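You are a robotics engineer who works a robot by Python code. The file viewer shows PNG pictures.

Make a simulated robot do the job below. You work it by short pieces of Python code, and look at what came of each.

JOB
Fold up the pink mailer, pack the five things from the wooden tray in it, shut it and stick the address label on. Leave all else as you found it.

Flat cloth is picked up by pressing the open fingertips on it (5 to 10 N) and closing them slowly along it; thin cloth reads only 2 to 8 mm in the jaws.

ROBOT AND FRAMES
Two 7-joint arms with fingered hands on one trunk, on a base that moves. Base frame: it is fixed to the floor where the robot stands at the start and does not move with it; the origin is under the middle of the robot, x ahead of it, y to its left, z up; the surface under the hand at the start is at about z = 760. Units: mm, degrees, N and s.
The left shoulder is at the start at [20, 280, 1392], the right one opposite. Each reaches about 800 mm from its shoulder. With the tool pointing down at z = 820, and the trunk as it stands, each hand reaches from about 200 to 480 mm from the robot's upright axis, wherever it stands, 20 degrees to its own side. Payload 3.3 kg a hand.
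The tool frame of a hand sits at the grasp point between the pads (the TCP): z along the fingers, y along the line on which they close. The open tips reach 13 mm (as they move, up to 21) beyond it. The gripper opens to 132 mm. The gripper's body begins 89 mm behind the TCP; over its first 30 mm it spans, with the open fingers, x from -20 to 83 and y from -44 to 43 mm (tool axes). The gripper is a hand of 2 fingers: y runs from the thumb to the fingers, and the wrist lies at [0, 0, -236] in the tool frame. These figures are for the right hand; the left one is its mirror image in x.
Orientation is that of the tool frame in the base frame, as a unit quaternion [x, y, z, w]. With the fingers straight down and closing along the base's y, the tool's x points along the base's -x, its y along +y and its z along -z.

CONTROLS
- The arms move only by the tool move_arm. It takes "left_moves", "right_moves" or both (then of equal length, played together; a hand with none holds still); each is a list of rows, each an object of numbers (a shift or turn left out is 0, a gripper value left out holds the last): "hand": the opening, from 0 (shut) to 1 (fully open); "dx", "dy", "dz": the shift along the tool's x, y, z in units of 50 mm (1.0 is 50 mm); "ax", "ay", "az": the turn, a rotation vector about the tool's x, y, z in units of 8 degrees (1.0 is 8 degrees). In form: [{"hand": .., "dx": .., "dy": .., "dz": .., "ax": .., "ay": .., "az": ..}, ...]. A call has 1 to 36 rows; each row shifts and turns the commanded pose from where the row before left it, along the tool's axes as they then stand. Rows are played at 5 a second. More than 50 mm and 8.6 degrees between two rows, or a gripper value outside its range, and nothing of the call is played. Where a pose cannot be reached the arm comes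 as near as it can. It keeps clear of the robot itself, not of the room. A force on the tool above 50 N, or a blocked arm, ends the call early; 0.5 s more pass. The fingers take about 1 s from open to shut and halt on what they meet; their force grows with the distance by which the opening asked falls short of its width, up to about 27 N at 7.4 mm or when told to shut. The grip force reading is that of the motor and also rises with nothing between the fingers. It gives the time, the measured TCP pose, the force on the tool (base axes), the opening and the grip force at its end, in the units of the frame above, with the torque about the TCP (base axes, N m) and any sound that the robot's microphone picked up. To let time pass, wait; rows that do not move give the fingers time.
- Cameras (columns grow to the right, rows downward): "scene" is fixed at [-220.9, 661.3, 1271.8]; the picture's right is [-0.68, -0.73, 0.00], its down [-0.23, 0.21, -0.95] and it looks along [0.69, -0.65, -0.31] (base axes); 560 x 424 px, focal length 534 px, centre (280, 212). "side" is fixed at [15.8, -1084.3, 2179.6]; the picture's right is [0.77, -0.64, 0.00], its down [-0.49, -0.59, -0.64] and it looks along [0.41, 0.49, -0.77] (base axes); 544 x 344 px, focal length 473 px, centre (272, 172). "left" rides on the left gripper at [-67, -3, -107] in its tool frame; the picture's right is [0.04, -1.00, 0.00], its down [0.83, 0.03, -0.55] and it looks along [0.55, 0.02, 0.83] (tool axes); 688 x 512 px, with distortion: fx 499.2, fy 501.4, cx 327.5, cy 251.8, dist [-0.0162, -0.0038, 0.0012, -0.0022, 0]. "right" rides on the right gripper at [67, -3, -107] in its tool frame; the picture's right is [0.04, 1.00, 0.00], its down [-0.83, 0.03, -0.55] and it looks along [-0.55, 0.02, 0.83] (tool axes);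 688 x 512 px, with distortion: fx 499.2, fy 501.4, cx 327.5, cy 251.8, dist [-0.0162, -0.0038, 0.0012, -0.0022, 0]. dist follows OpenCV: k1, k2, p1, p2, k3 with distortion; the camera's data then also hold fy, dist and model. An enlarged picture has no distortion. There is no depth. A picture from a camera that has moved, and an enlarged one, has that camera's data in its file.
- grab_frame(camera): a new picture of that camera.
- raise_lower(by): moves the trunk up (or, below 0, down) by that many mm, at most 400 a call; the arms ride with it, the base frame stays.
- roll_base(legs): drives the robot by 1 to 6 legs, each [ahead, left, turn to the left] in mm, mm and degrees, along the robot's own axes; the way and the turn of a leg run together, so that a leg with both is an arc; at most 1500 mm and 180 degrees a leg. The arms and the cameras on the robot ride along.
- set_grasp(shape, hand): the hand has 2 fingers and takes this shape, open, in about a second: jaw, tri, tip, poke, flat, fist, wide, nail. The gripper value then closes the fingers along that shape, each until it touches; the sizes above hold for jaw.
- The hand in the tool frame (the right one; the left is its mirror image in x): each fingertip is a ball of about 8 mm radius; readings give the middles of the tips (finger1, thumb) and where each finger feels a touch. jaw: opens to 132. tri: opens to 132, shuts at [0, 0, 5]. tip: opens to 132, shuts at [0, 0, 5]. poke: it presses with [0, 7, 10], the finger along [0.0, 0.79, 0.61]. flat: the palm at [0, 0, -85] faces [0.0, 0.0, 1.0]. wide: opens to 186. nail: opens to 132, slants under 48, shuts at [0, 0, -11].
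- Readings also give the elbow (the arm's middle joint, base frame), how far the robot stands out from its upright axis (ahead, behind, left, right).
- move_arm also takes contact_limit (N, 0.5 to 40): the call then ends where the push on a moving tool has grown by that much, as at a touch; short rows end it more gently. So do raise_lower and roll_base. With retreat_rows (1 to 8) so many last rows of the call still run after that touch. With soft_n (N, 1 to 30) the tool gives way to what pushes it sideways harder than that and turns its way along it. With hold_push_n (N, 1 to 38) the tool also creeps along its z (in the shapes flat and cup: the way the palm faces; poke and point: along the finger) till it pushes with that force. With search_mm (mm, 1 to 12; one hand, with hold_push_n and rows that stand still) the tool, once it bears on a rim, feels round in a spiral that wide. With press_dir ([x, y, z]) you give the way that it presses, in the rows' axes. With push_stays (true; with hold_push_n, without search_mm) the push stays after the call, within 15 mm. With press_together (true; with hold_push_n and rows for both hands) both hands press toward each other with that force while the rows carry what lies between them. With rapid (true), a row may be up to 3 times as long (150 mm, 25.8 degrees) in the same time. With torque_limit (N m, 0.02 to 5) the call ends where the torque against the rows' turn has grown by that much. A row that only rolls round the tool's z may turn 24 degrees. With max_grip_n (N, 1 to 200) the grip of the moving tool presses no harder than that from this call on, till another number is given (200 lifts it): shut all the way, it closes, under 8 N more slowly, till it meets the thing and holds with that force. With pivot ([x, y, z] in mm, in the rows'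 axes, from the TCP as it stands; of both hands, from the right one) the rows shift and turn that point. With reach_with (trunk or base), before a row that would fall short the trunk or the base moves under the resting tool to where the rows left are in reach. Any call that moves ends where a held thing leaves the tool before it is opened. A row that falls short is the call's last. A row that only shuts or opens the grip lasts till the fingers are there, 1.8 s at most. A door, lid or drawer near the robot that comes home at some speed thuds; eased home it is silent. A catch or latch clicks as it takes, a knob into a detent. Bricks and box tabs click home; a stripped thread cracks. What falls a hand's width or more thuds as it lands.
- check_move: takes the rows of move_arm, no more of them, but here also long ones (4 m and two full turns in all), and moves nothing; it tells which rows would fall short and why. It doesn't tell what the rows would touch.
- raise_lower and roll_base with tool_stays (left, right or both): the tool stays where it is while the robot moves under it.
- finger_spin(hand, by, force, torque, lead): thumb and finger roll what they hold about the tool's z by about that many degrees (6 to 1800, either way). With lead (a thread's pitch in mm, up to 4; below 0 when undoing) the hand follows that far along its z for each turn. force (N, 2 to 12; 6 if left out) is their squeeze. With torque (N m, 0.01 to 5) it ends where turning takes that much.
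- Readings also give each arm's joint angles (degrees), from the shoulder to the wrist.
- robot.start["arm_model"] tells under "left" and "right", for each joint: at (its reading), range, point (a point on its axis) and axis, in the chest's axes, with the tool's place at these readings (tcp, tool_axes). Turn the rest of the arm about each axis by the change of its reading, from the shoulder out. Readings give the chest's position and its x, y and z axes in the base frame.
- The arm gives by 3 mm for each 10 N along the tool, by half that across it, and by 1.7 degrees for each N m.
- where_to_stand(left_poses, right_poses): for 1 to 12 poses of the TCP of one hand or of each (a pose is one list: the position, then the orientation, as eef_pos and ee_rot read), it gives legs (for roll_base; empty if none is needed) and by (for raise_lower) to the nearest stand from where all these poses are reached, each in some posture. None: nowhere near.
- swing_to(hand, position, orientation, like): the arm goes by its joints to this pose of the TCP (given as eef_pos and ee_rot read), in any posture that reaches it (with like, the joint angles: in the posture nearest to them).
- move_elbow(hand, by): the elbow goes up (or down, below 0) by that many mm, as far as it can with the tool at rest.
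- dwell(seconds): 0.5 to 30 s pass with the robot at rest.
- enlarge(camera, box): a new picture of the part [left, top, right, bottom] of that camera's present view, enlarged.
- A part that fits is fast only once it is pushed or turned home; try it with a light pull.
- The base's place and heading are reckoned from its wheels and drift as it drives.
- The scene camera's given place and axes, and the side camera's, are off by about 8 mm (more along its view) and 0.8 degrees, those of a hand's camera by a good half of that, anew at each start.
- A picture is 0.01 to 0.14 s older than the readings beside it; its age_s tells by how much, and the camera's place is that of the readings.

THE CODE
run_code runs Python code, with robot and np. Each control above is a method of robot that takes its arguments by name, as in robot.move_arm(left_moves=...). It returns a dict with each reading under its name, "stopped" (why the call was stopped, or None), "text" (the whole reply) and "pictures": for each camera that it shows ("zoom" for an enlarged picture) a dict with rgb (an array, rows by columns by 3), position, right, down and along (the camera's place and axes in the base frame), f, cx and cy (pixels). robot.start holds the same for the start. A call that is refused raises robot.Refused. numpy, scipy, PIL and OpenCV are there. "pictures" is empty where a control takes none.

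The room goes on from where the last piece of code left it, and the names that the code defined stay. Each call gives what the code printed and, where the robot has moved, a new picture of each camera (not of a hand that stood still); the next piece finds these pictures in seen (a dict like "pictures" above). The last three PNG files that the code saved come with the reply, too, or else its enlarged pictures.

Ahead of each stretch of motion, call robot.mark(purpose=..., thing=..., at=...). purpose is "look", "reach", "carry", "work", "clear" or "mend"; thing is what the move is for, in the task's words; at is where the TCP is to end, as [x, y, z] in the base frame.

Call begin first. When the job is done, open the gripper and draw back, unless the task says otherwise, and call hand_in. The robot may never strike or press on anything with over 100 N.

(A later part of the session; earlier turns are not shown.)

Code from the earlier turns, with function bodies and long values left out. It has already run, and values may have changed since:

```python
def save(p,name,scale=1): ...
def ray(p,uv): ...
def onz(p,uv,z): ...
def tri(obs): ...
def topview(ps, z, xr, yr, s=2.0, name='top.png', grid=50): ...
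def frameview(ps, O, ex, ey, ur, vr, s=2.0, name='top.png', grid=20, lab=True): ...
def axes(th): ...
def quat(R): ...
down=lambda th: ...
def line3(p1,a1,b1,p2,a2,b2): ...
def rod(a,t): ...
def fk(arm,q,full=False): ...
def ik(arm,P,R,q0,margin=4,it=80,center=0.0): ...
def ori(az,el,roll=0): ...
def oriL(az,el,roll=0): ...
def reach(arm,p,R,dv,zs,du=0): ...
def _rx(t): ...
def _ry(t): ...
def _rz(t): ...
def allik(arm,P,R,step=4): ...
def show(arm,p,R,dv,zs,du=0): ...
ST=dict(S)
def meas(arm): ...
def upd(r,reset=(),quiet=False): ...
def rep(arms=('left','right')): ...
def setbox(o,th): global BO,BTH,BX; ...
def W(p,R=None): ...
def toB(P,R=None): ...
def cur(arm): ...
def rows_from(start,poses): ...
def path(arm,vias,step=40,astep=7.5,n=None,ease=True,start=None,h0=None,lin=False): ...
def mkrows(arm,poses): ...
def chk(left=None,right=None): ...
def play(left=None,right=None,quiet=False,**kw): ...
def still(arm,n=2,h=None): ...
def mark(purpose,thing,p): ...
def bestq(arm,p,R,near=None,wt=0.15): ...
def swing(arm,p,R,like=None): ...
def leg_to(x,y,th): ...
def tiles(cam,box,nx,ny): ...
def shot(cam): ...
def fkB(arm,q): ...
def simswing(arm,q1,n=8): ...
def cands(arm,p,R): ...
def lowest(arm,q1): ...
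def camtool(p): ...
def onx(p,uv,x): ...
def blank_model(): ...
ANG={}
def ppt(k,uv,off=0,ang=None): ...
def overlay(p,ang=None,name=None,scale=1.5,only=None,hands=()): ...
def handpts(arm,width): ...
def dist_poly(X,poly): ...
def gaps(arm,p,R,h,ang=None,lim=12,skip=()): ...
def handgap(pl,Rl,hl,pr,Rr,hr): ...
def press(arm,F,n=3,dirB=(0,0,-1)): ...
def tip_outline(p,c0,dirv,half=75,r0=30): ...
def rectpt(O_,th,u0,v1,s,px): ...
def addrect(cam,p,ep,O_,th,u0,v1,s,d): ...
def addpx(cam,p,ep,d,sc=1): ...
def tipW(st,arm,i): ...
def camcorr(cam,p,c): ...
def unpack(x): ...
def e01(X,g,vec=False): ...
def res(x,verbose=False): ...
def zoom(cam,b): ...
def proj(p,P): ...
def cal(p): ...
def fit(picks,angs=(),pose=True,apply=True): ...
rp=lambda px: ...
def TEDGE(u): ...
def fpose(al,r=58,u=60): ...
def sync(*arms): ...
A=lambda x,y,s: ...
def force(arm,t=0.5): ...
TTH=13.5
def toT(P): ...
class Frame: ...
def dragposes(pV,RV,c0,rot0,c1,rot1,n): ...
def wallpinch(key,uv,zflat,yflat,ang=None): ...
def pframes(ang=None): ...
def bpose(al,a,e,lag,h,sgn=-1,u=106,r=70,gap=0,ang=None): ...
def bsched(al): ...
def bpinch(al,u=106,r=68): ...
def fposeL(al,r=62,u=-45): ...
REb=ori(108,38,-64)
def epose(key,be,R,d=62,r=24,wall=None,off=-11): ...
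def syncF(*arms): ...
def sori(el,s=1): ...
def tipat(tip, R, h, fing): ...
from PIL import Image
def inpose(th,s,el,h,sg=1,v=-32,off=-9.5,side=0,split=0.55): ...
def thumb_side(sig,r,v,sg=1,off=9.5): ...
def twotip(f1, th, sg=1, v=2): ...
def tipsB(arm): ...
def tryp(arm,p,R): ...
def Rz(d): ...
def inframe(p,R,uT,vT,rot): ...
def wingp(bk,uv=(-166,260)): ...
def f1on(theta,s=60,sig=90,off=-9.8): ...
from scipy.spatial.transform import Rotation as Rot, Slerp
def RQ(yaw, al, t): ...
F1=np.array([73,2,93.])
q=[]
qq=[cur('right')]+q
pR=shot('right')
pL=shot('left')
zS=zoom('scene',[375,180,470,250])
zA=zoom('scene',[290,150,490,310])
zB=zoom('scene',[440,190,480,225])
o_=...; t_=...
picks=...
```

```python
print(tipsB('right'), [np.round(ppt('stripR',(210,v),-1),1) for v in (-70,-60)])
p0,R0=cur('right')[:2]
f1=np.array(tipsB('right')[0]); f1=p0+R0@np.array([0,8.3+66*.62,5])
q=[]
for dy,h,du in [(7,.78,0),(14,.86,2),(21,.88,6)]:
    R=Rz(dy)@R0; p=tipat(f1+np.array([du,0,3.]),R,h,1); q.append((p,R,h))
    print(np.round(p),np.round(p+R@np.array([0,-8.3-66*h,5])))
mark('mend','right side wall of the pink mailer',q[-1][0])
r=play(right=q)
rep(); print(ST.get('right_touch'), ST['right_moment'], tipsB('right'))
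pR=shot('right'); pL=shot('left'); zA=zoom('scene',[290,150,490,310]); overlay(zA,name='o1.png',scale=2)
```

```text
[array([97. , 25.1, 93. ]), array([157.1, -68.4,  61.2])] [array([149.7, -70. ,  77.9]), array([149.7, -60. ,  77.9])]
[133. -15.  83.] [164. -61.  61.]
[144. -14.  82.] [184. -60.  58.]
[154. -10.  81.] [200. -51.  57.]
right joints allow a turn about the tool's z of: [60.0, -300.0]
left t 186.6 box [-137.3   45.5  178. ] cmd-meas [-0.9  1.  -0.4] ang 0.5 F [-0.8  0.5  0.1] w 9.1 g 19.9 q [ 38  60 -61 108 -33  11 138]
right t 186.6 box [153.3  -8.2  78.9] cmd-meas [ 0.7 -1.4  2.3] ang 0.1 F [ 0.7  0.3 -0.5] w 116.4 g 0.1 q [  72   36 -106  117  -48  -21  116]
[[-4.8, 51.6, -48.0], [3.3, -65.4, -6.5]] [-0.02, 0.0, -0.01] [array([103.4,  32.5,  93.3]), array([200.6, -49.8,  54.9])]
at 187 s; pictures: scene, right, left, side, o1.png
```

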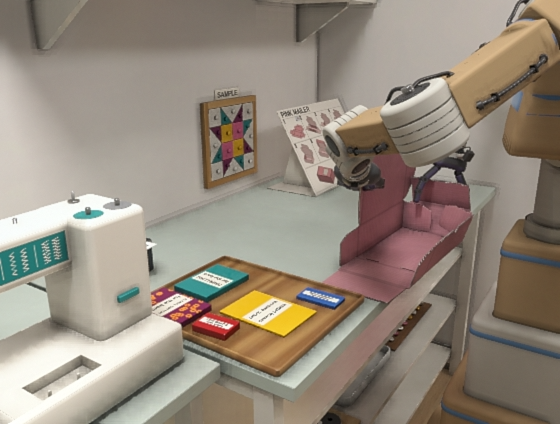

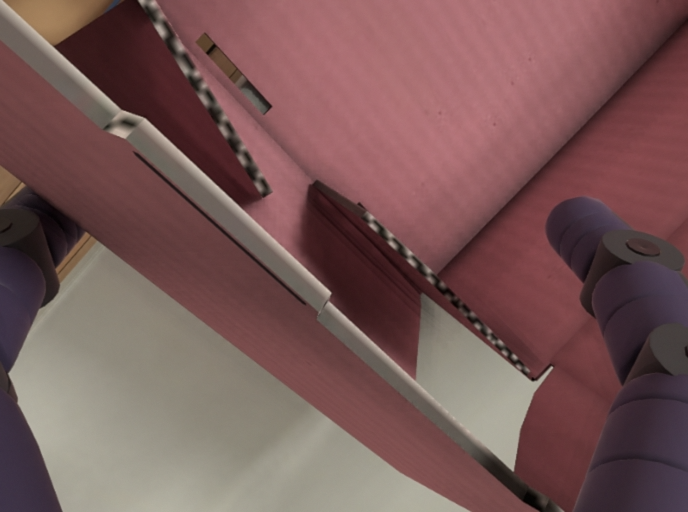

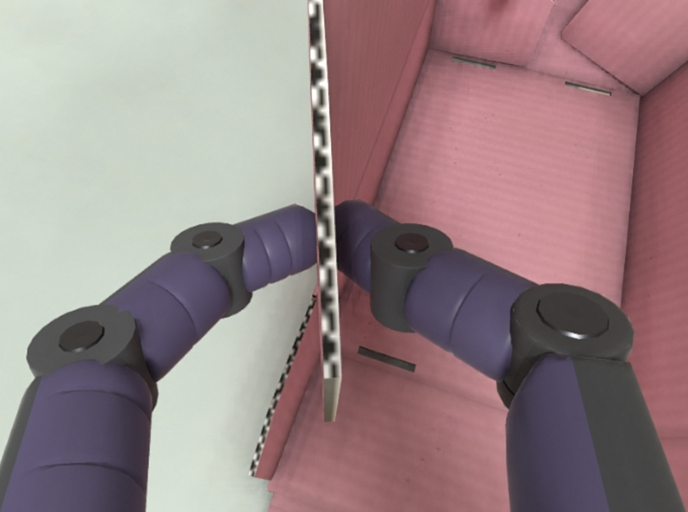

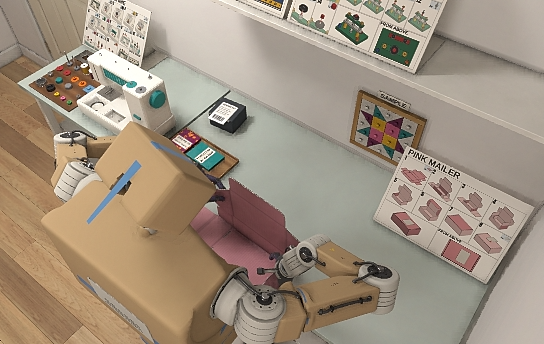

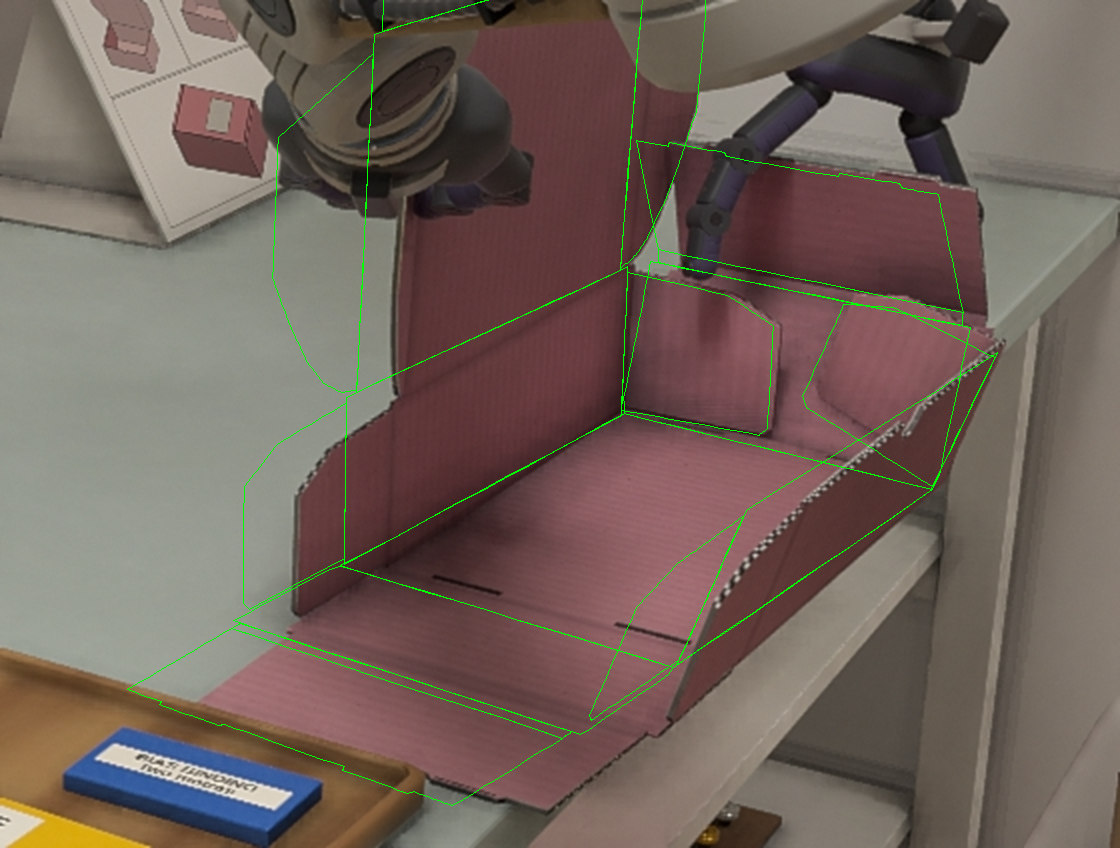

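```python
picks=[(zA,A(467,585,2),'base',(-121.9,43.3)),(pL,(474,62),'base',(121.9,43.3)),(pL,(589,88),'base',(121.9,-43.3)),(pL,(387,359),'base',(-121.9,43.3)),(pR,(234,74),'base',(121.9,-43.3)),(pL,(641,96),'base',(126,-81)),(pL,(252,474),'beL',(-202,141)),(zA,A(548,808,2),'inL',(-289.1,-76)),
(zA,A(1003,341,2),'front',(125.7,-159.8)),(zA,A(977,188,2),'inR',(289.1,-76),-1),(pR,(325,308),'inR',(289.1,-28),-1),(zA,A(988,314,2),'inR',(214.2,-79),-1),(pR,(404,472),'inR',(214.2,79),-1.8)]
ANG.update(sideR=55,stripR=25,inR=30)
fit(picks,angs=('back','front','sideR','inR'),pose=True,apply=True)
print(toT(BO),BTH-TTH)
ANG.update(wingL=15,feR=74,beR=78)
overlay(zA,name='o1.png',scale=2); overlay(pL,name='o2.png')
rep(); print(tipsB('right'))
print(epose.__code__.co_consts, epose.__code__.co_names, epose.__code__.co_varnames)
for be in (0,45,90,131): print(be,[np.round(x) if i==0 else '' for i,x in enumerate(epose('beR',be,REb))], [np.round(x) if i==0 else '' for i,x in enumerate(epose('beL',be,oriL(-108,38,64)))])
print(np.round(REb,2),np.round(oriL(-108,38,64),2))
```

```text
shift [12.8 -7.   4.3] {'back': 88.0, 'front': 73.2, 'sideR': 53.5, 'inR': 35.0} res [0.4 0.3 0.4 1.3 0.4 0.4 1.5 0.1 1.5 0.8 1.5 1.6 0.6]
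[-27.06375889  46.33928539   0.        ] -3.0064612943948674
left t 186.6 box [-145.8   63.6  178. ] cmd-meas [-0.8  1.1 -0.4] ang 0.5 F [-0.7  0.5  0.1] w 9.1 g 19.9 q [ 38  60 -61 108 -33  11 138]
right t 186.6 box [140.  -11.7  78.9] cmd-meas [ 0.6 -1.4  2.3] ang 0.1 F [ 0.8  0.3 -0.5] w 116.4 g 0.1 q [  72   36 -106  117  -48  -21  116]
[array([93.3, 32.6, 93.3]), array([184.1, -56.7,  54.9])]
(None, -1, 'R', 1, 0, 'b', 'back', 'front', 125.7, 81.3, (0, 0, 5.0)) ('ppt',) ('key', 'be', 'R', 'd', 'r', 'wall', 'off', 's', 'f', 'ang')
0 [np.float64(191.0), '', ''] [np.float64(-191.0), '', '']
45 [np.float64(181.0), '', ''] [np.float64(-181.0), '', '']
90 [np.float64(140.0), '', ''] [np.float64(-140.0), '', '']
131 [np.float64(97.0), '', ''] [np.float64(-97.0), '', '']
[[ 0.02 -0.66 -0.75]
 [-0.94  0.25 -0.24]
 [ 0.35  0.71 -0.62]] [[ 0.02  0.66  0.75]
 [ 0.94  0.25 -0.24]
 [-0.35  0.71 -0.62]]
at 187 s; pictures: o1.png, o2.png
```

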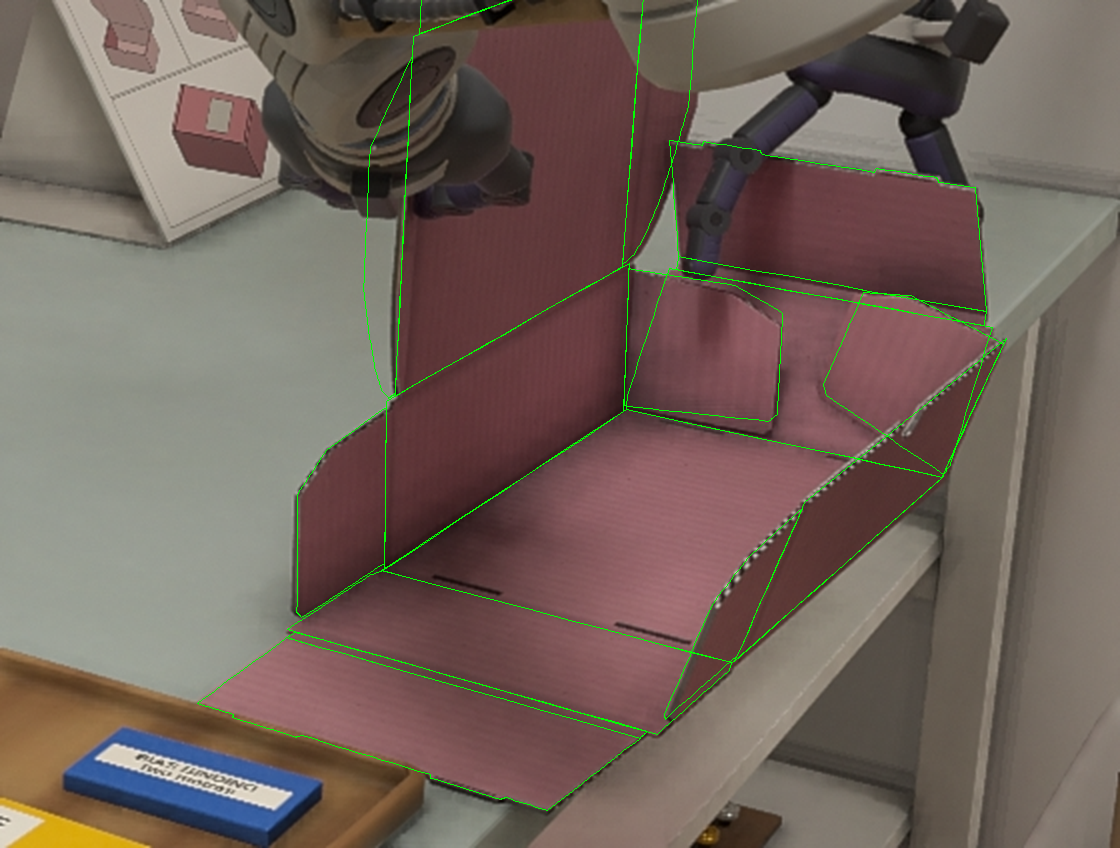

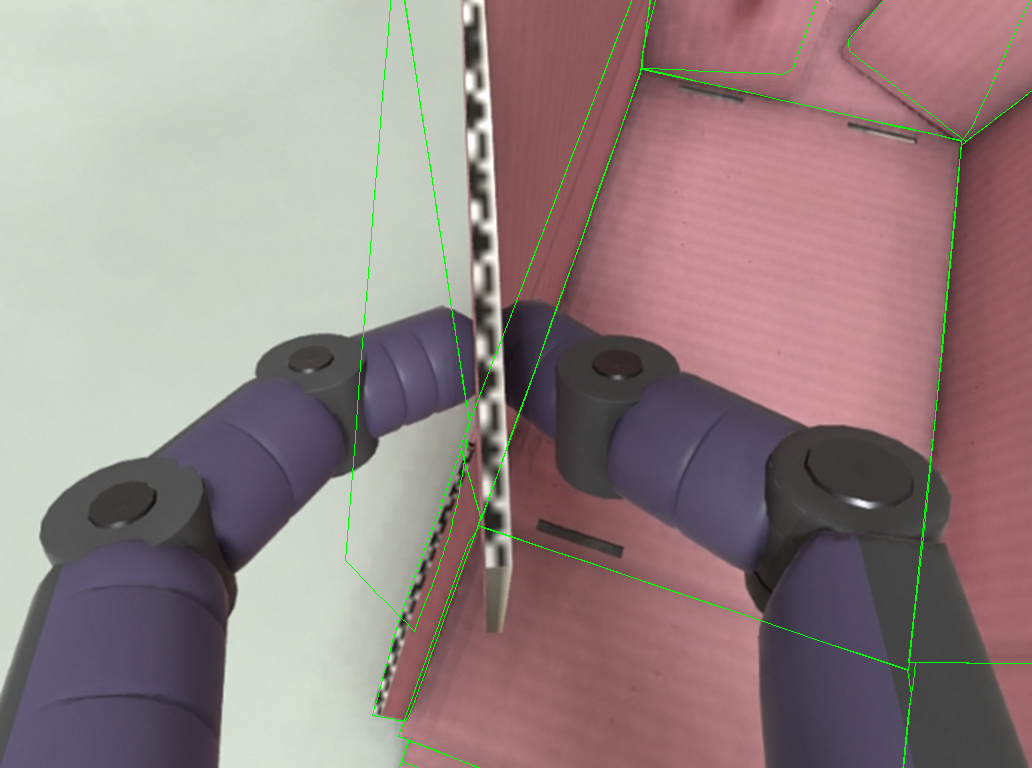

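```python
ANG.update(wingL=28,beR=76)
sync('right')
p0,R0=cur('right')[:2]
RA=sori(84)
pr=path('right',[(p0+np.array([-4,-3,60.]),R0,0.85),(np.array([112,-8,182.]),Rz(14)@R0,0.7),(np.array([52,0,160.]),Rz(-10)@RA,0.3),(np.array([12,12,80.]),RA,0.2),(np.array([5,14,22.]),RA,0.2)],step=42)
for p,R,h in pr: print(np.round(p),round(float(h),2),gaps('right',p,R,h))
chk(right=pr)
```

```text
[139. -14. 105.] 0.87 {'sideR': (11.0, 't2.5'), 'stripR': (4.2, 't2.5'), 'inR': (0.7, 't2.5')}
[136. -15. 140.] 0.85 {'inR': (10.9, 't2.5')}
[126. -12. 168.] 0.77 {}
[112.  -8. 182.] 0.7 {}
[ 97.  -6. 180.] 0.59 {}
[ 80.  -4. 175.] 0.48 {}
[ 63.  -2. 166.] 0.37 {}
[ 45.   2. 153.] 0.28 {}
[ 25.   8. 119.] 0.24 {}
[12. 12. 78.] 0.2 {}
[ 6. 14. 40.] 0.2 {}
[ 5. 14. 22.] 0.2 {'base': (6.5, 't2.5'), 'table': (8.5, 't2.5')}
right_moves 12 every row is in reach
right fingertips at the last pose, as now bent (base frame): [[443.0, -347.0, 788.0], [467.0, -478.0, 774.0]]
at 187 s; pictures: scene, side
```

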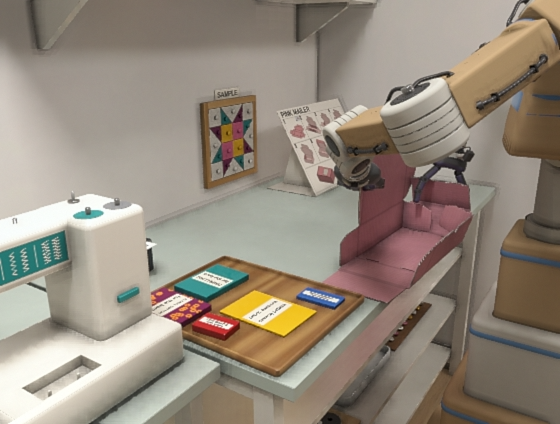

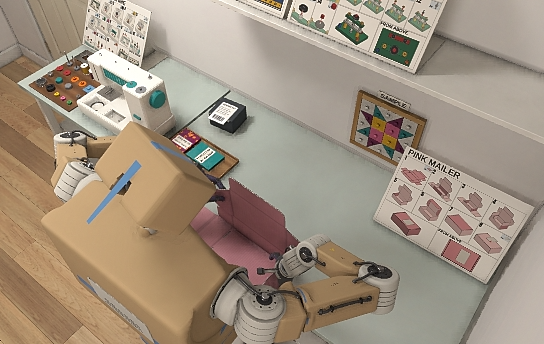

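```python
pr=path('right',[(p0+np.array([9,-3,58.]),R0,0.86),(np.array([116,-8,184.]),Rz(14)@R0,0.7),(np.array([52,0,160.]),Rz(-10)@RA,0.3),(np.array([12,12,80.]),RA,0.2),(np.array([5,14,20.]),RA,0.2)],step=42)
for p,R,h in pr[:4]: print(np.round(p),round(float(h),2),gaps('right',p,R,h))
mark('reach','base of the pink mailer',[5,14,14])
r=play(right=pr)
press('right',20,4)
rep(); print(ST.get('right_touch'), tipsB('right'))
zA=zoom('scene',[290,150,490,310]); overlay(zA,name='o1.png',scale=2)
```

```text
[146. -14. 105.] 0.87 {'stripR': (8.1, 't2.5'), 'inR': (7.2, 't2.5')}
[149. -15. 140.] 0.85 {}
[135. -12. 170.] 0.77 {}
[115.  -8. 184.] 0.69 {}
right joints allow a turn about the tool's z of: [120.0, -50.0]
right joints allow a turn about the tool's z of: [120.0, -40.0]
left t 191.1 box [-145.5   63.9  177.1] cmd-meas [-1.1  0.7  0.5] ang 0.3 F [-0.8  0.8  1.2] w 8.7 g 19.3 q [ 38  60 -61 108 -33  11 138]
right t 191.1 box [ 6.3 11.7 14.9] cmd-meas [0. 0. 0.] ang 0.0 F [ 4.1 -1.5 19. ] w 28.4 g 0.1 q [  74  -14 -119   68  -56   -5   88]
[None, [-0.7, -21.8, 13.2]] [array([-15.2,  11.5,  12.1]), array([26.3, 11.5, 10.4])]
at 191 s; pictures: scene, right, side, o1.png
```

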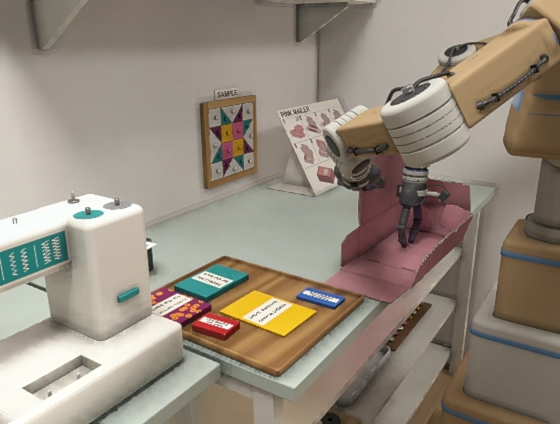

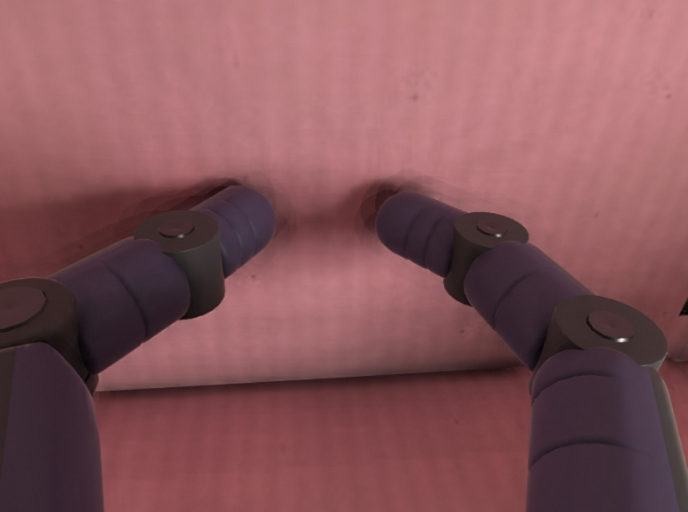

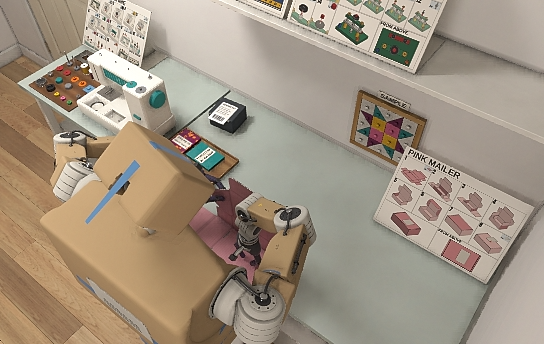

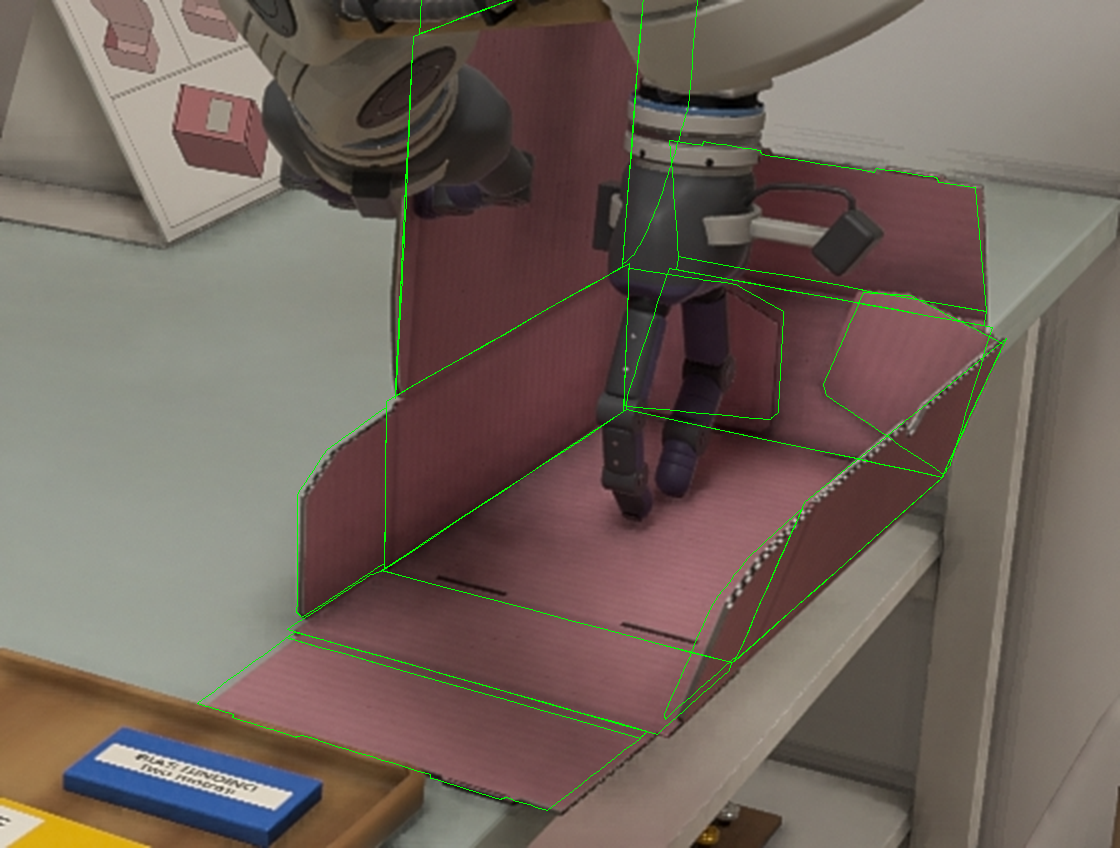

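```python
setbox(BO+BX@np.array([0,-2.5,0]) if np.shape(BX)==(3,3) else BO,BTH)
sync('left')
p0,R0=cur('left')[:2]; print(np.round(p0,1),np.round(R0[:,2],2), np.degrees(np.arctan2(-R0[0,2],R0[1,2])))
LEb=oriL(-108,38,64); LEf=oriL(-72,38,116)
tip0=p0+R0@np.array([0,0,2.6]); cr=np.array([-117.8,85.5,tip0[2]]); r0=tip0-cr; print(r0)
pl=[]
for i in range(1,7):
    R=Rz(-7.2*i)@R0; tip=cr+Rz(-6.3*i)@r0; pl.append((tip-R@np.array([0,0,2.6]),R,0.0))
pa,Ra=pl[-1][:2]
pl2=[(pa-4*Ra[:,2],Ra,0.2),(pa-35*Ra[:,2]+np.array([0,8,-4.]),Ra,0.36)]
an=dict(ANG); an.update(back=66,wingL=8)
pe0=epose('beL',-22,LEb,wall=66)
print(type(pe0),np.round(pe0))
pl2+=path('left',[(np.array([-238,118,150.]),oriL(-109,33,25),0.2),(np.array([-228,132,70.]),oriL(-108,37,55),0.03),(pe0,LEb,0.02)],start=pl2[-1][:2],h0=0.36,step=38)
sw=[]
for be,wl in [(-6,67),(8,71),(22,74),(38,74),(54,73),(70,72),(86,71),(101,70),(114,69),(124,68),(131,68)]:
    sw.append((epose('beL',be,LEb,wall=wl),LEb,0.02))
for p,R,h in pl2[2:]: print(np.round(p),round(float(h),2),gaps('left',p,R,h,an))
Rp,RR=cur('right')[:2]
for (p,R,h),(be,wl) in zip(sw,[(-6,67),(8,71),(22,74),(38,74),(54,73),(70,72),(86,71),(101,70),(114,69),(124,68),(131,68)]):
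    a2=dict(an); a2.update(back=wl,beL=be); print(be,np.round(p),gaps('left',p,R,h,a2),handgap(p,R,h,Rp,RR,0.2)[0])
chk(left=pl+pl2+sw)
```

```text
[-145.5   66.4  177.1] [ 0.81  0.3  -0.5 ] -69.33894072444167
[-25.6097898  -18.26682321   0.        ]
<class 'numpy.ndarray'> [-183.  123.   10.]
[-194.  109.  185.] 0.33 {'wingL': (-6.1, 'f2.1')}
[-217.  112.  174.] 0.29 {'wingL': (8.8, 'f2.5')}
[-233.  115.  162.] 0.24 {}
[-238.  118.  148.] 0.2 {}
[-237.  122.  133.] 0.16 {}
[-236.  126.  116.] 0.12 {}
[-233.  130.   97.] 0.08 {}
[-229.  132.   76.] 0.04 {}
[-219.  131.   52.] 0.03 {}
[-195.  126.   24.] 0.02 {'table': (6.9, 't1.5')}
[-183.  123.   10.] 0.02 {'table': (-6.7, 't1.5')}
-6 [-190.  108.   17.] {'beL': (-2.0, 'f1.3'), 'table': (0.2, 't1.5')} 155.4
8 [-192.   92.   24.] {'beL': (0.7, 'f1.5'), 'sideL': (6.6, 't2.3'), 'stripL': (8.3, 't2.1'), 'inL': (8.3, 't2.1'), 'table': (6.9, 't1.5')} 148.1
22 [-191.   77.   29.] {'beL': (-0.4, 'f2.5'), 'sideL': (9.9, 't2.2'), 'stripL': (9.8, 't2.1'), 'inL': (9.6, 't1.5'), 'table': (11.6, 't1.5')} 139.1
38 [-185.   61.   33.] {'beL': (-2.0, 'f2.5')} 127.0
54 [-175.   48.   38.] {'beL': (-3.4, 'f2.5')} 112.8
70 [-161.   38.   42.] {'beL': (-4.4, 'f2.5')} 96.7
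86 [-145.   33.   45.] {'beL': (-4.8, 'f2.5')} 79.4
101 [-128.   32.   46.] {'beL': (-4.7, 'f2.5')} 63.2
114 [-114.   34.   46.] {'beL': (-4.1, 'f2.5')} 50.3
124 [-104.   38.   46.] {'beL': (-3.5, 'f2.5')} 42.3
131 [-97.  41.  45.] {'beL': (-3.0, 'f2.5')} 38.1
left_moves 30 left hand would fall short: row 13, 14, 15, 16 (row 13: the arm is stretched; short by 16.0 mm and 7.0 degrees; another posture of the arm reaches the last pose; with reach_with the robot looks for a place from which the rows are in reach)
left fingertips at the last pose, as now bent (base frame): [[465.0, -312.0, 811.0], [460.0, -304.0, 801.0]]
at 191 s; pictures: scene, side
```

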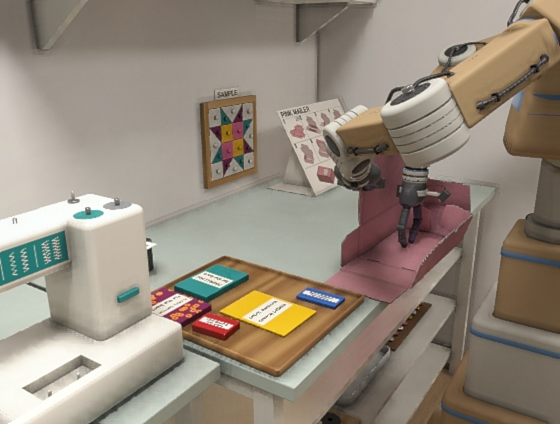

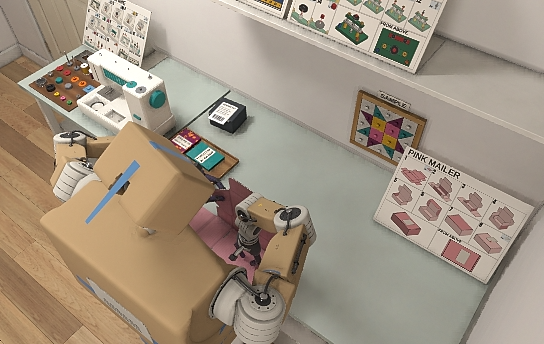

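```python
Ls=oriL(-97,42,64)
pl2=[(pa-4*Ra[:,2],Ra,0.2),(pa-32*Ra[:,2]+np.array([0,10,-4.]),Ra,0.38),(pa-62*Ra[:,2]+np.array([0,4,-14.]),Ra,0.38)]
pl2+=path('left',[(np.array([-240,112,150.]),oriL(-104,35,25),0.2),(np.array([-232,122,72.]),oriL(-98,41,56),0.03),(np.array([-200,127,32.]),Ls,0.02)],start=pl2[-1][:2],h0=0.38,step=38)
SW=[(-6,67,36,-98),(8,71,31,-100),(22,74,28,-103),(38,74,26,-106),(54,73,24,-108),(70,72,24,-108),(86,71,24,-108),(101,70,24,-108),(114,69,24,-108),(124,68,24,-108),(131,68,24,-108)]
sw=[]
for be,wl,r_,az in SW:
    R=oriL(az,42-(-97-az)*4/11,64); sw.append((epose('beL',be,R,r=r_,wall=wl,off=-12.5),R,0.02))
for p,R,h in pl2[2:]: print(np.round(p),round(float(h),2),gaps('left',p,R,h,an))
for (p,R,h),(be,wl,_,_) in zip(sw,SW):
    a2=dict(an); a2.update(back=wl,beL=be); print(be,np.round(p),gaps('left',p,R,h,a2),handgap(p,R,h,Rp,RR,0.2)[0])
chk(left=pl+pl2+sw)
```

```text
[-201.  112.  194.] 0.38 {'wingL': (-3.8, 'f2.3')}
[-211.  112.  187.] 0.35 {'wingL': (4.0, 'f2.5')}
[-227.  112.  175.] 0.29 {}
[-237.  112.  161.] 0.24 {}
[-240.  112.  146.] 0.19 {}
[-239.  113.  129.] 0.15 {}
[-238.  116.  111.] 0.11 {}
[-235.  119.   92.] 0.07 {}
[-232.  122.   71.] 0.03 {}
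[-212.  125.   45.] 0.02 {}
[-200.  127.   32.] 0.02 {}
-6 [-190.  113.   28.] {'beL': (-1.0, 't2.3'), 'table': (11.9, 't2.5')} 157.2
8 [-193.   96.   30.] {'beL': (2.1, 'f1.4')} 149.4
22 [-192.   79.   32.] {'beL': (1.6, 'f2.5')} 140.2
38 [-186.   62.   35.] {'beL': (-0.3, 'f2.5')} 128.3
54 [-176.   49.   38.] {'beL': (-1.9, 'f2.5')} 114.2
70 [-162.   39.   42.] {'beL': (-2.9, 'f2.5')} 98.1
86 [-146.   33.   45.] {'beL': (-3.3, 'f2.5')} 80.9
101 [-130.   31.   46.] {'beL': (-3.2, 'f2.5')} 64.5
114 [-116.   33.   47.] {'beL': (-2.6, 'f2.5')} 51.4
124 [-105.   37.   46.] {'beL': (-2.0, 'f2.5')} 43.0
131 [-98.  41.  45.] {'beL': (-1.5, 'f2.5')} 38.6
left_moves 30 every row is in reach
left fingertips at the last pose, as now bent (base frame): [[464.0, -312.0, 812.0], [458.0, -303.0, 802.0]]
at 191 s; pictures: scene, side
```

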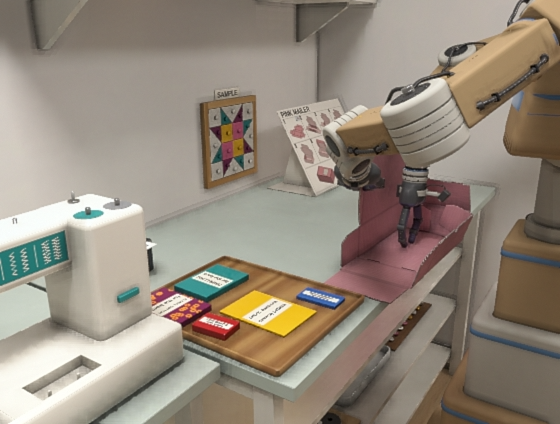

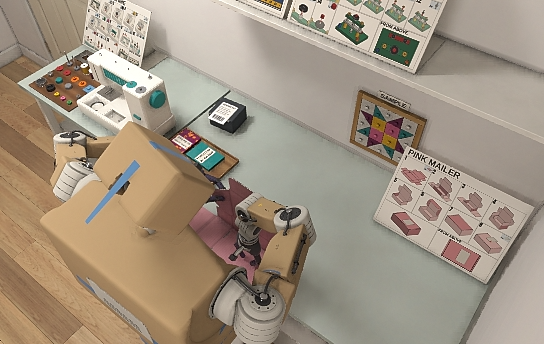

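```python
mark('mend','left wing of the lid',pl[-1][0])
r=play(left=pl); rep(('left',))
mark('reach','back left ear of the pink mailer',pl2[-1][0])
r=play(left=pl2)
rep()
ANG.update(back=66,wingL=8)
pL=shot('left'); zA=zoom('scene',[290,120,490,310]); overlay(zA,name='o1.png',scale=2); overlay(pL,name='o2.png')
```

```text
left joints allow a turn about the tool's z of: [360.0, -90.0]
left t 193.0 box [-149.2   90.3  177.5] cmd-meas [-2.1 -2.7 -0.4] ang 0.3 F [ 5.9 -0.3  2.7] w 8.1 g 19.7 q [  81   20 -119   40  -59   77   92]
left joints allow a turn about the tool's z of: [0.0, -10.0]
left t 196.1 box [-199.3  128.6   30.1] cmd-meas [-0.7 -1.6  1.9] ang 0.3 F [ 0.1 -0.9  0.3] w 3.8 g 0.0 q [  60   16 -131   15    0   74   75]
right t 196.1 box [ 3.7 14.  16.9] cmd-meas [ 2.6  0.2 -2. ] ang 0.3 F [-1.   0.4 20.1] w 27.4 g 0.1 q [  75  -14 -119   68  -56   -6   88]
at 196 s; pictures: scene, left, side, o1.png, o2.png
```

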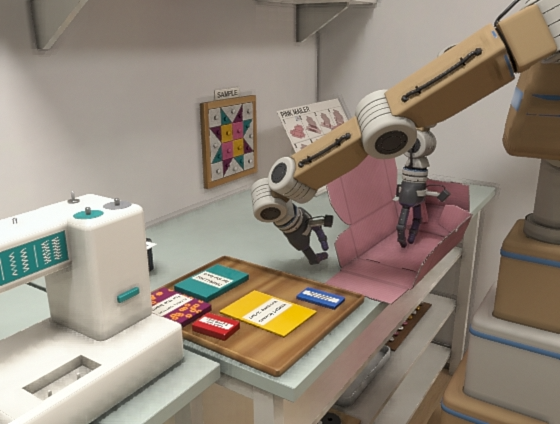

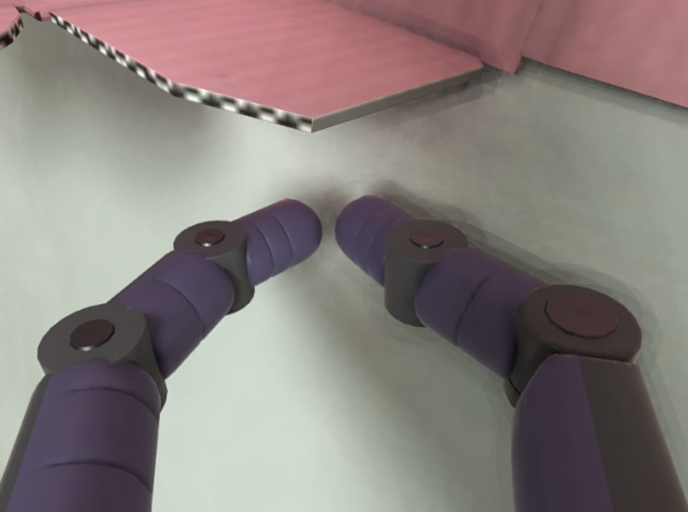

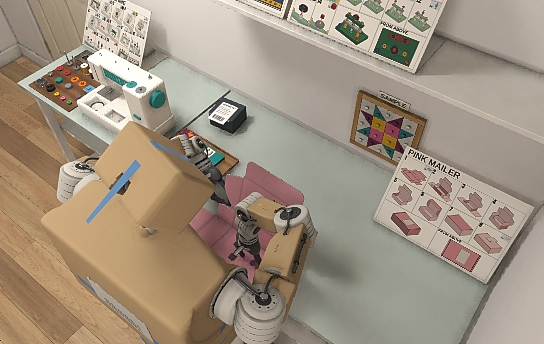

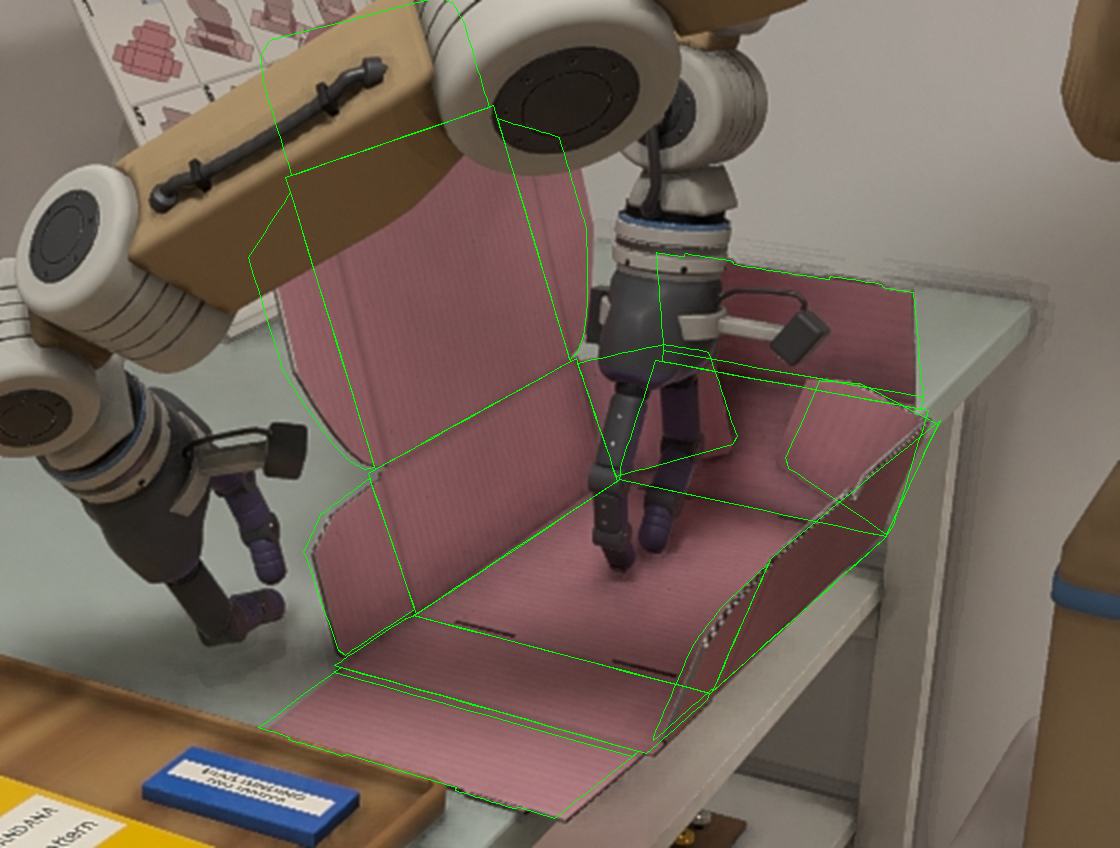

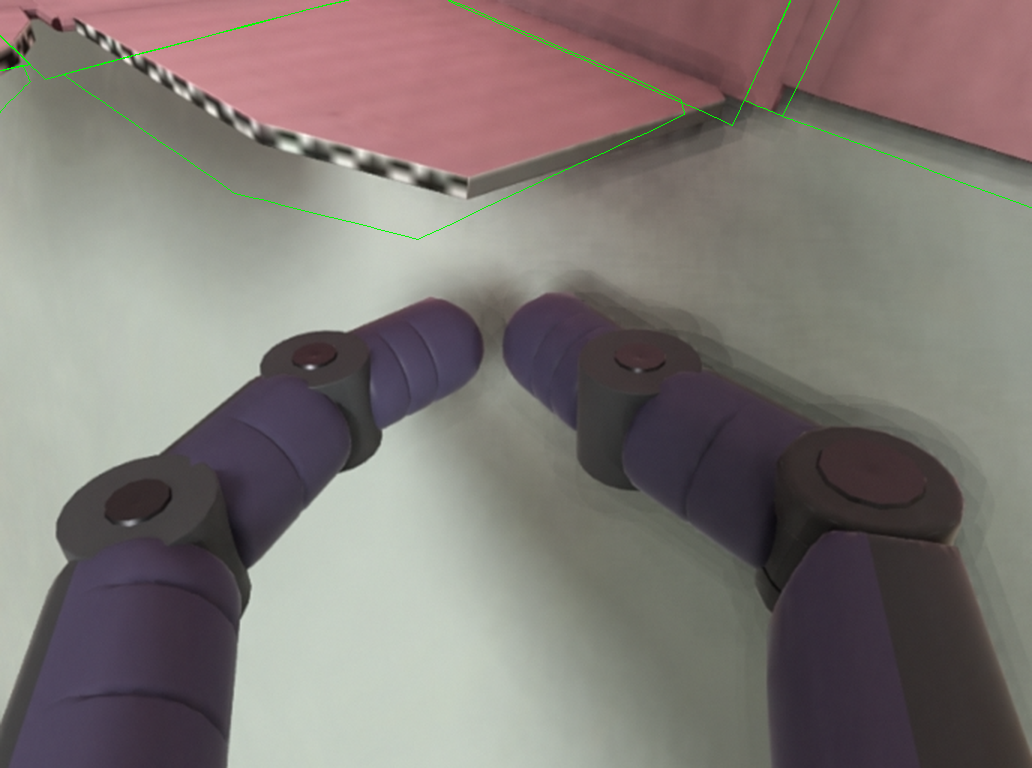

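```python
setbox(BO+BX@np.array([0,-2.5,0]),BTH); sync('left')
sw=[]
for be,wl,r_,az in SW:
    R=oriL(az,42-(-97-az)*4/11,64); sw.append((epose('beL',be,R,r=r_,wall=wl+1,off=-12),R,0.02))
mark('work','fold the back left ear of the pink mailer',sw[-1][0])
r=play(left=sw)
rep()
ANG.update(back=70,wingL=18,beL=131)
pL=shot('left'); zA=zoom('scene',[290,120,490,310]); overlay(zA,name='o1.png',scale=2); overlay(pL,name='o2.png')
```

```text
left joints allow a turn about the tool's z of: [250.0, -170.0]
left t 198.8 box [-98.5  40.7  45.7] cmd-meas [ 0.6 -0.6 -1.6] ang 0.7 F [-0.7 -0.8 -0.1] w 3.1 g 0.0 q [  70   25 -126   64  -15   48   62]
right t 198.8 box [ 4.2 16.4 16.6] cmd-meas [ 2.1  0.3 -1.7] ang 0.3 F [-0.7  0.5 20.8] w 27.5 g 0.1 q [  75  -14 -119   69  -56   -6   88]
at 199 s; pictures: scene, left, side, o1.png, o2.png
```

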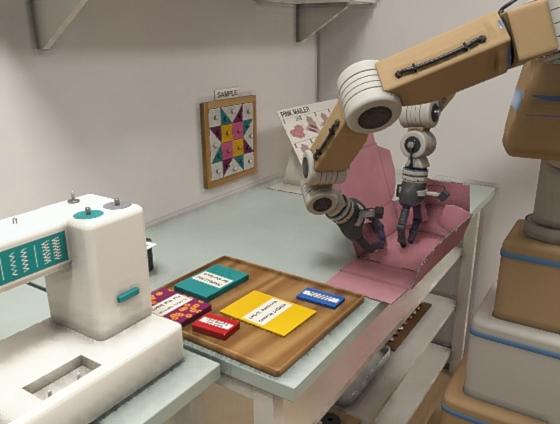

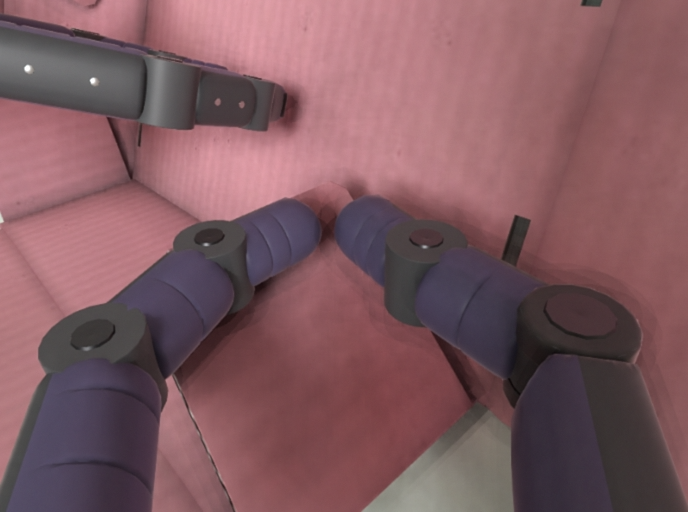

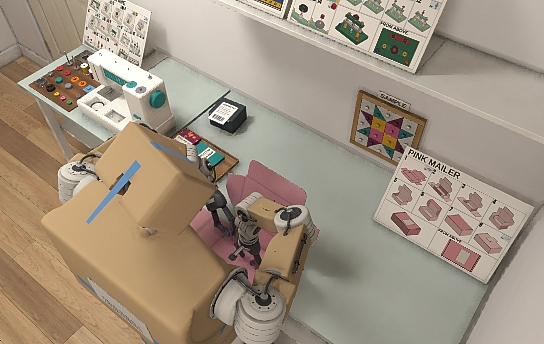

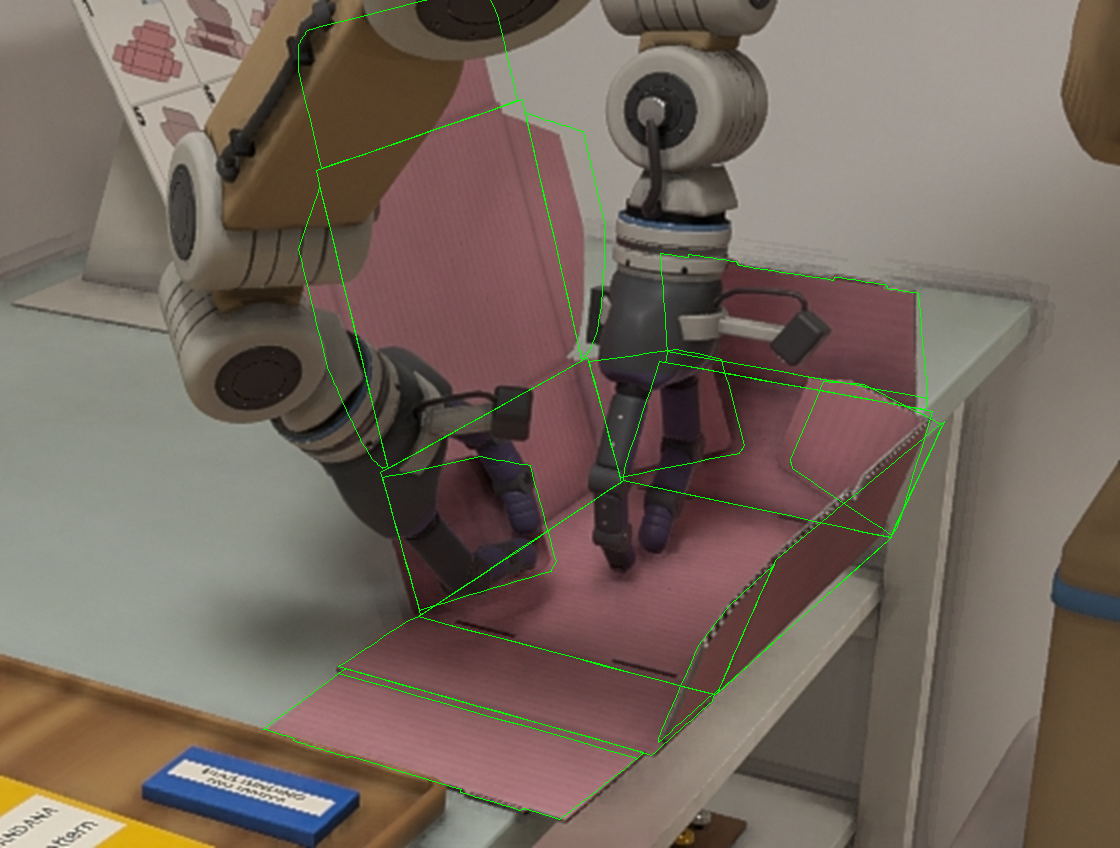

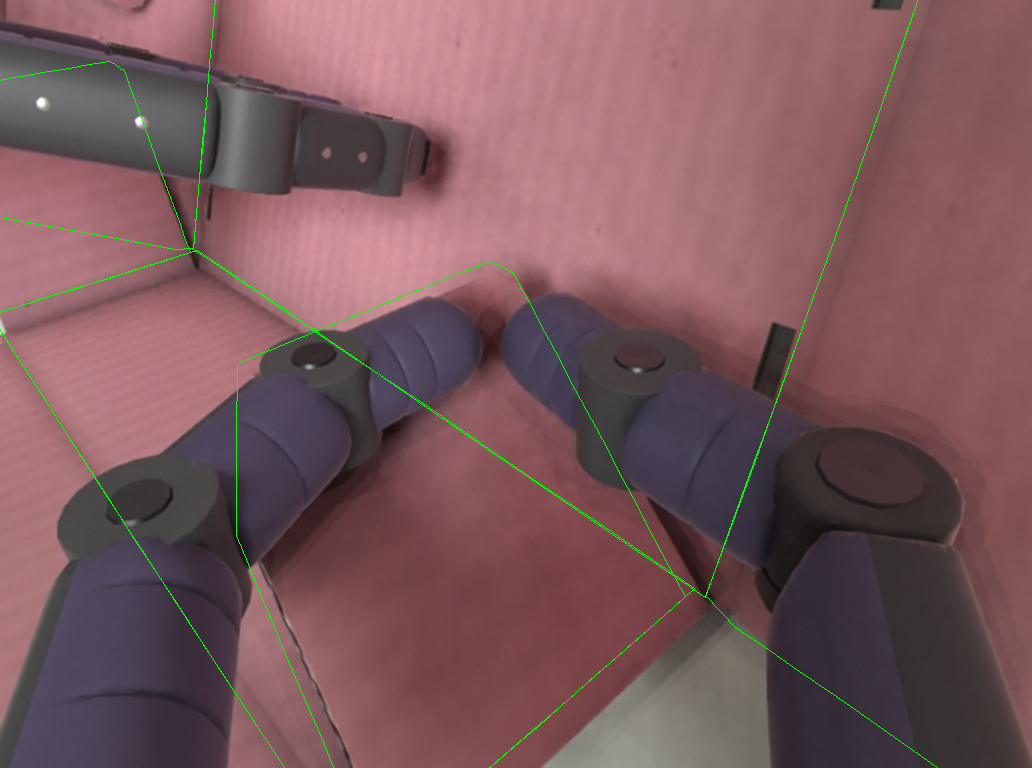

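```python
setbox(BO+BX@np.array([0,1.5,0]),BTH)
ANG.update(back=67,beL=73,front=73.5)
pl=path('left',[(np.array([-140,28,48.]),LEb,0.02),(np.array([-200,-5,52.]),oriL(-98,38,78),0.02),(np.array([-232,-75,46.]),oriL(-85,38,97),0.02),(np.array([-222,-116,36.]),oriL(-77,38,110),0.02),(np.array([-196,-120,28.]),oriL(-74,38,114),0.02)],step=40)
SWf=[(-4,74,28),(9,77,26),(23,80,25),(38,80,24),(54,79,24),(70,78,24),(86,77,24),(101,76,24),(114,75,24),(124,75,24),(131,75,24)]
sw=[(epose('feL',be,LEf,r=r_,wall=wl,off=-12),LEf,0.02) for be,wl,r_ in SWf]
for p,R,h in pl: print(np.round(p),gaps('left',p,R,h))
for (p,R,h),(be,wl,_) in zip(sw,SWf):
    a2=dict(ANG); a2.update(front=wl,feL=be); print(be,np.round(p),gaps('left',p,R,h,a2),handgap(p,R,h,Rp,RR,0.2)[0])
chk(left=pl+sw)
```

```text
[-118.   35.   46.] {'beL': (-10.3, 't1.5')}
[-150.   24.   49.] {'beL': (-7.8, 'f1.4')}
[-183.    9.   51.] {}
[-206.  -12.   52.] {}
[-224.  -42.   50.] {}
[-232.  -74.   46.] {}
[-228. -104.   41.] {'feL': (9.3, 'f2.5')}
[-214. -119.   33.] {}
[-196. -120.   28.] {}
-4 [-190. -106.   25.] {'feL': (1.0, 't2.3')} 170.3
9 [-193.  -90.   27.] {'feL': (2.5, 'f2.5'), 'sideL': (8.7, 't2.3'), 'stripL': (9.8, 't2.1'), 'inL': (9.8, 't1.5')} 162.1
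23 [-191.  -74.   29.] {'feL': (1.2, 'f2.5'), 'sideL': (10.2, 't2.2'), 'stripL': (10.0, 't2.1'), 'inL': (9.9, 't1.5')} 151.4
38 [-186.  -58.   31.] {'feL': (-0.4, 'f2.5'), 'sideL': (11.7, 't2.1'), 'stripL': (11.6, 't1.5'), 'inL': (11.7, 't1.5')} 138.7
54 [-176.  -45.   34.] {'feL': (-1.9, 'f2.5')} 123.2
70 [-162.  -35.   37.] {'feL': (-3.1, 'f2.5')} 106.2
86 [-146.  -28.   39.] {'feL': (-3.7, 'f2.5')} 88.8
101 [-129.  -27.   41.] {'feL': (-3.8, 'f2.5')} 73.5
114 [-115.  -29.   41.] {'feL': (-3.5, 'f2.5')} 62.6
124 [-105.  -33.   40.] {'feL': (-3.0, 'f2.5')} 56.7
131 [-98. -36.  39.] {'feL': (-2.6, 'f2.5')} 54.3
left_moves 20 every row is in reach
left fingertips at the last pose, as now bent (base frame): [[384.0, -330.0, 808.0], [386.0, -315.0, 795.0]]
at 199 s; pictures: scene, side
```

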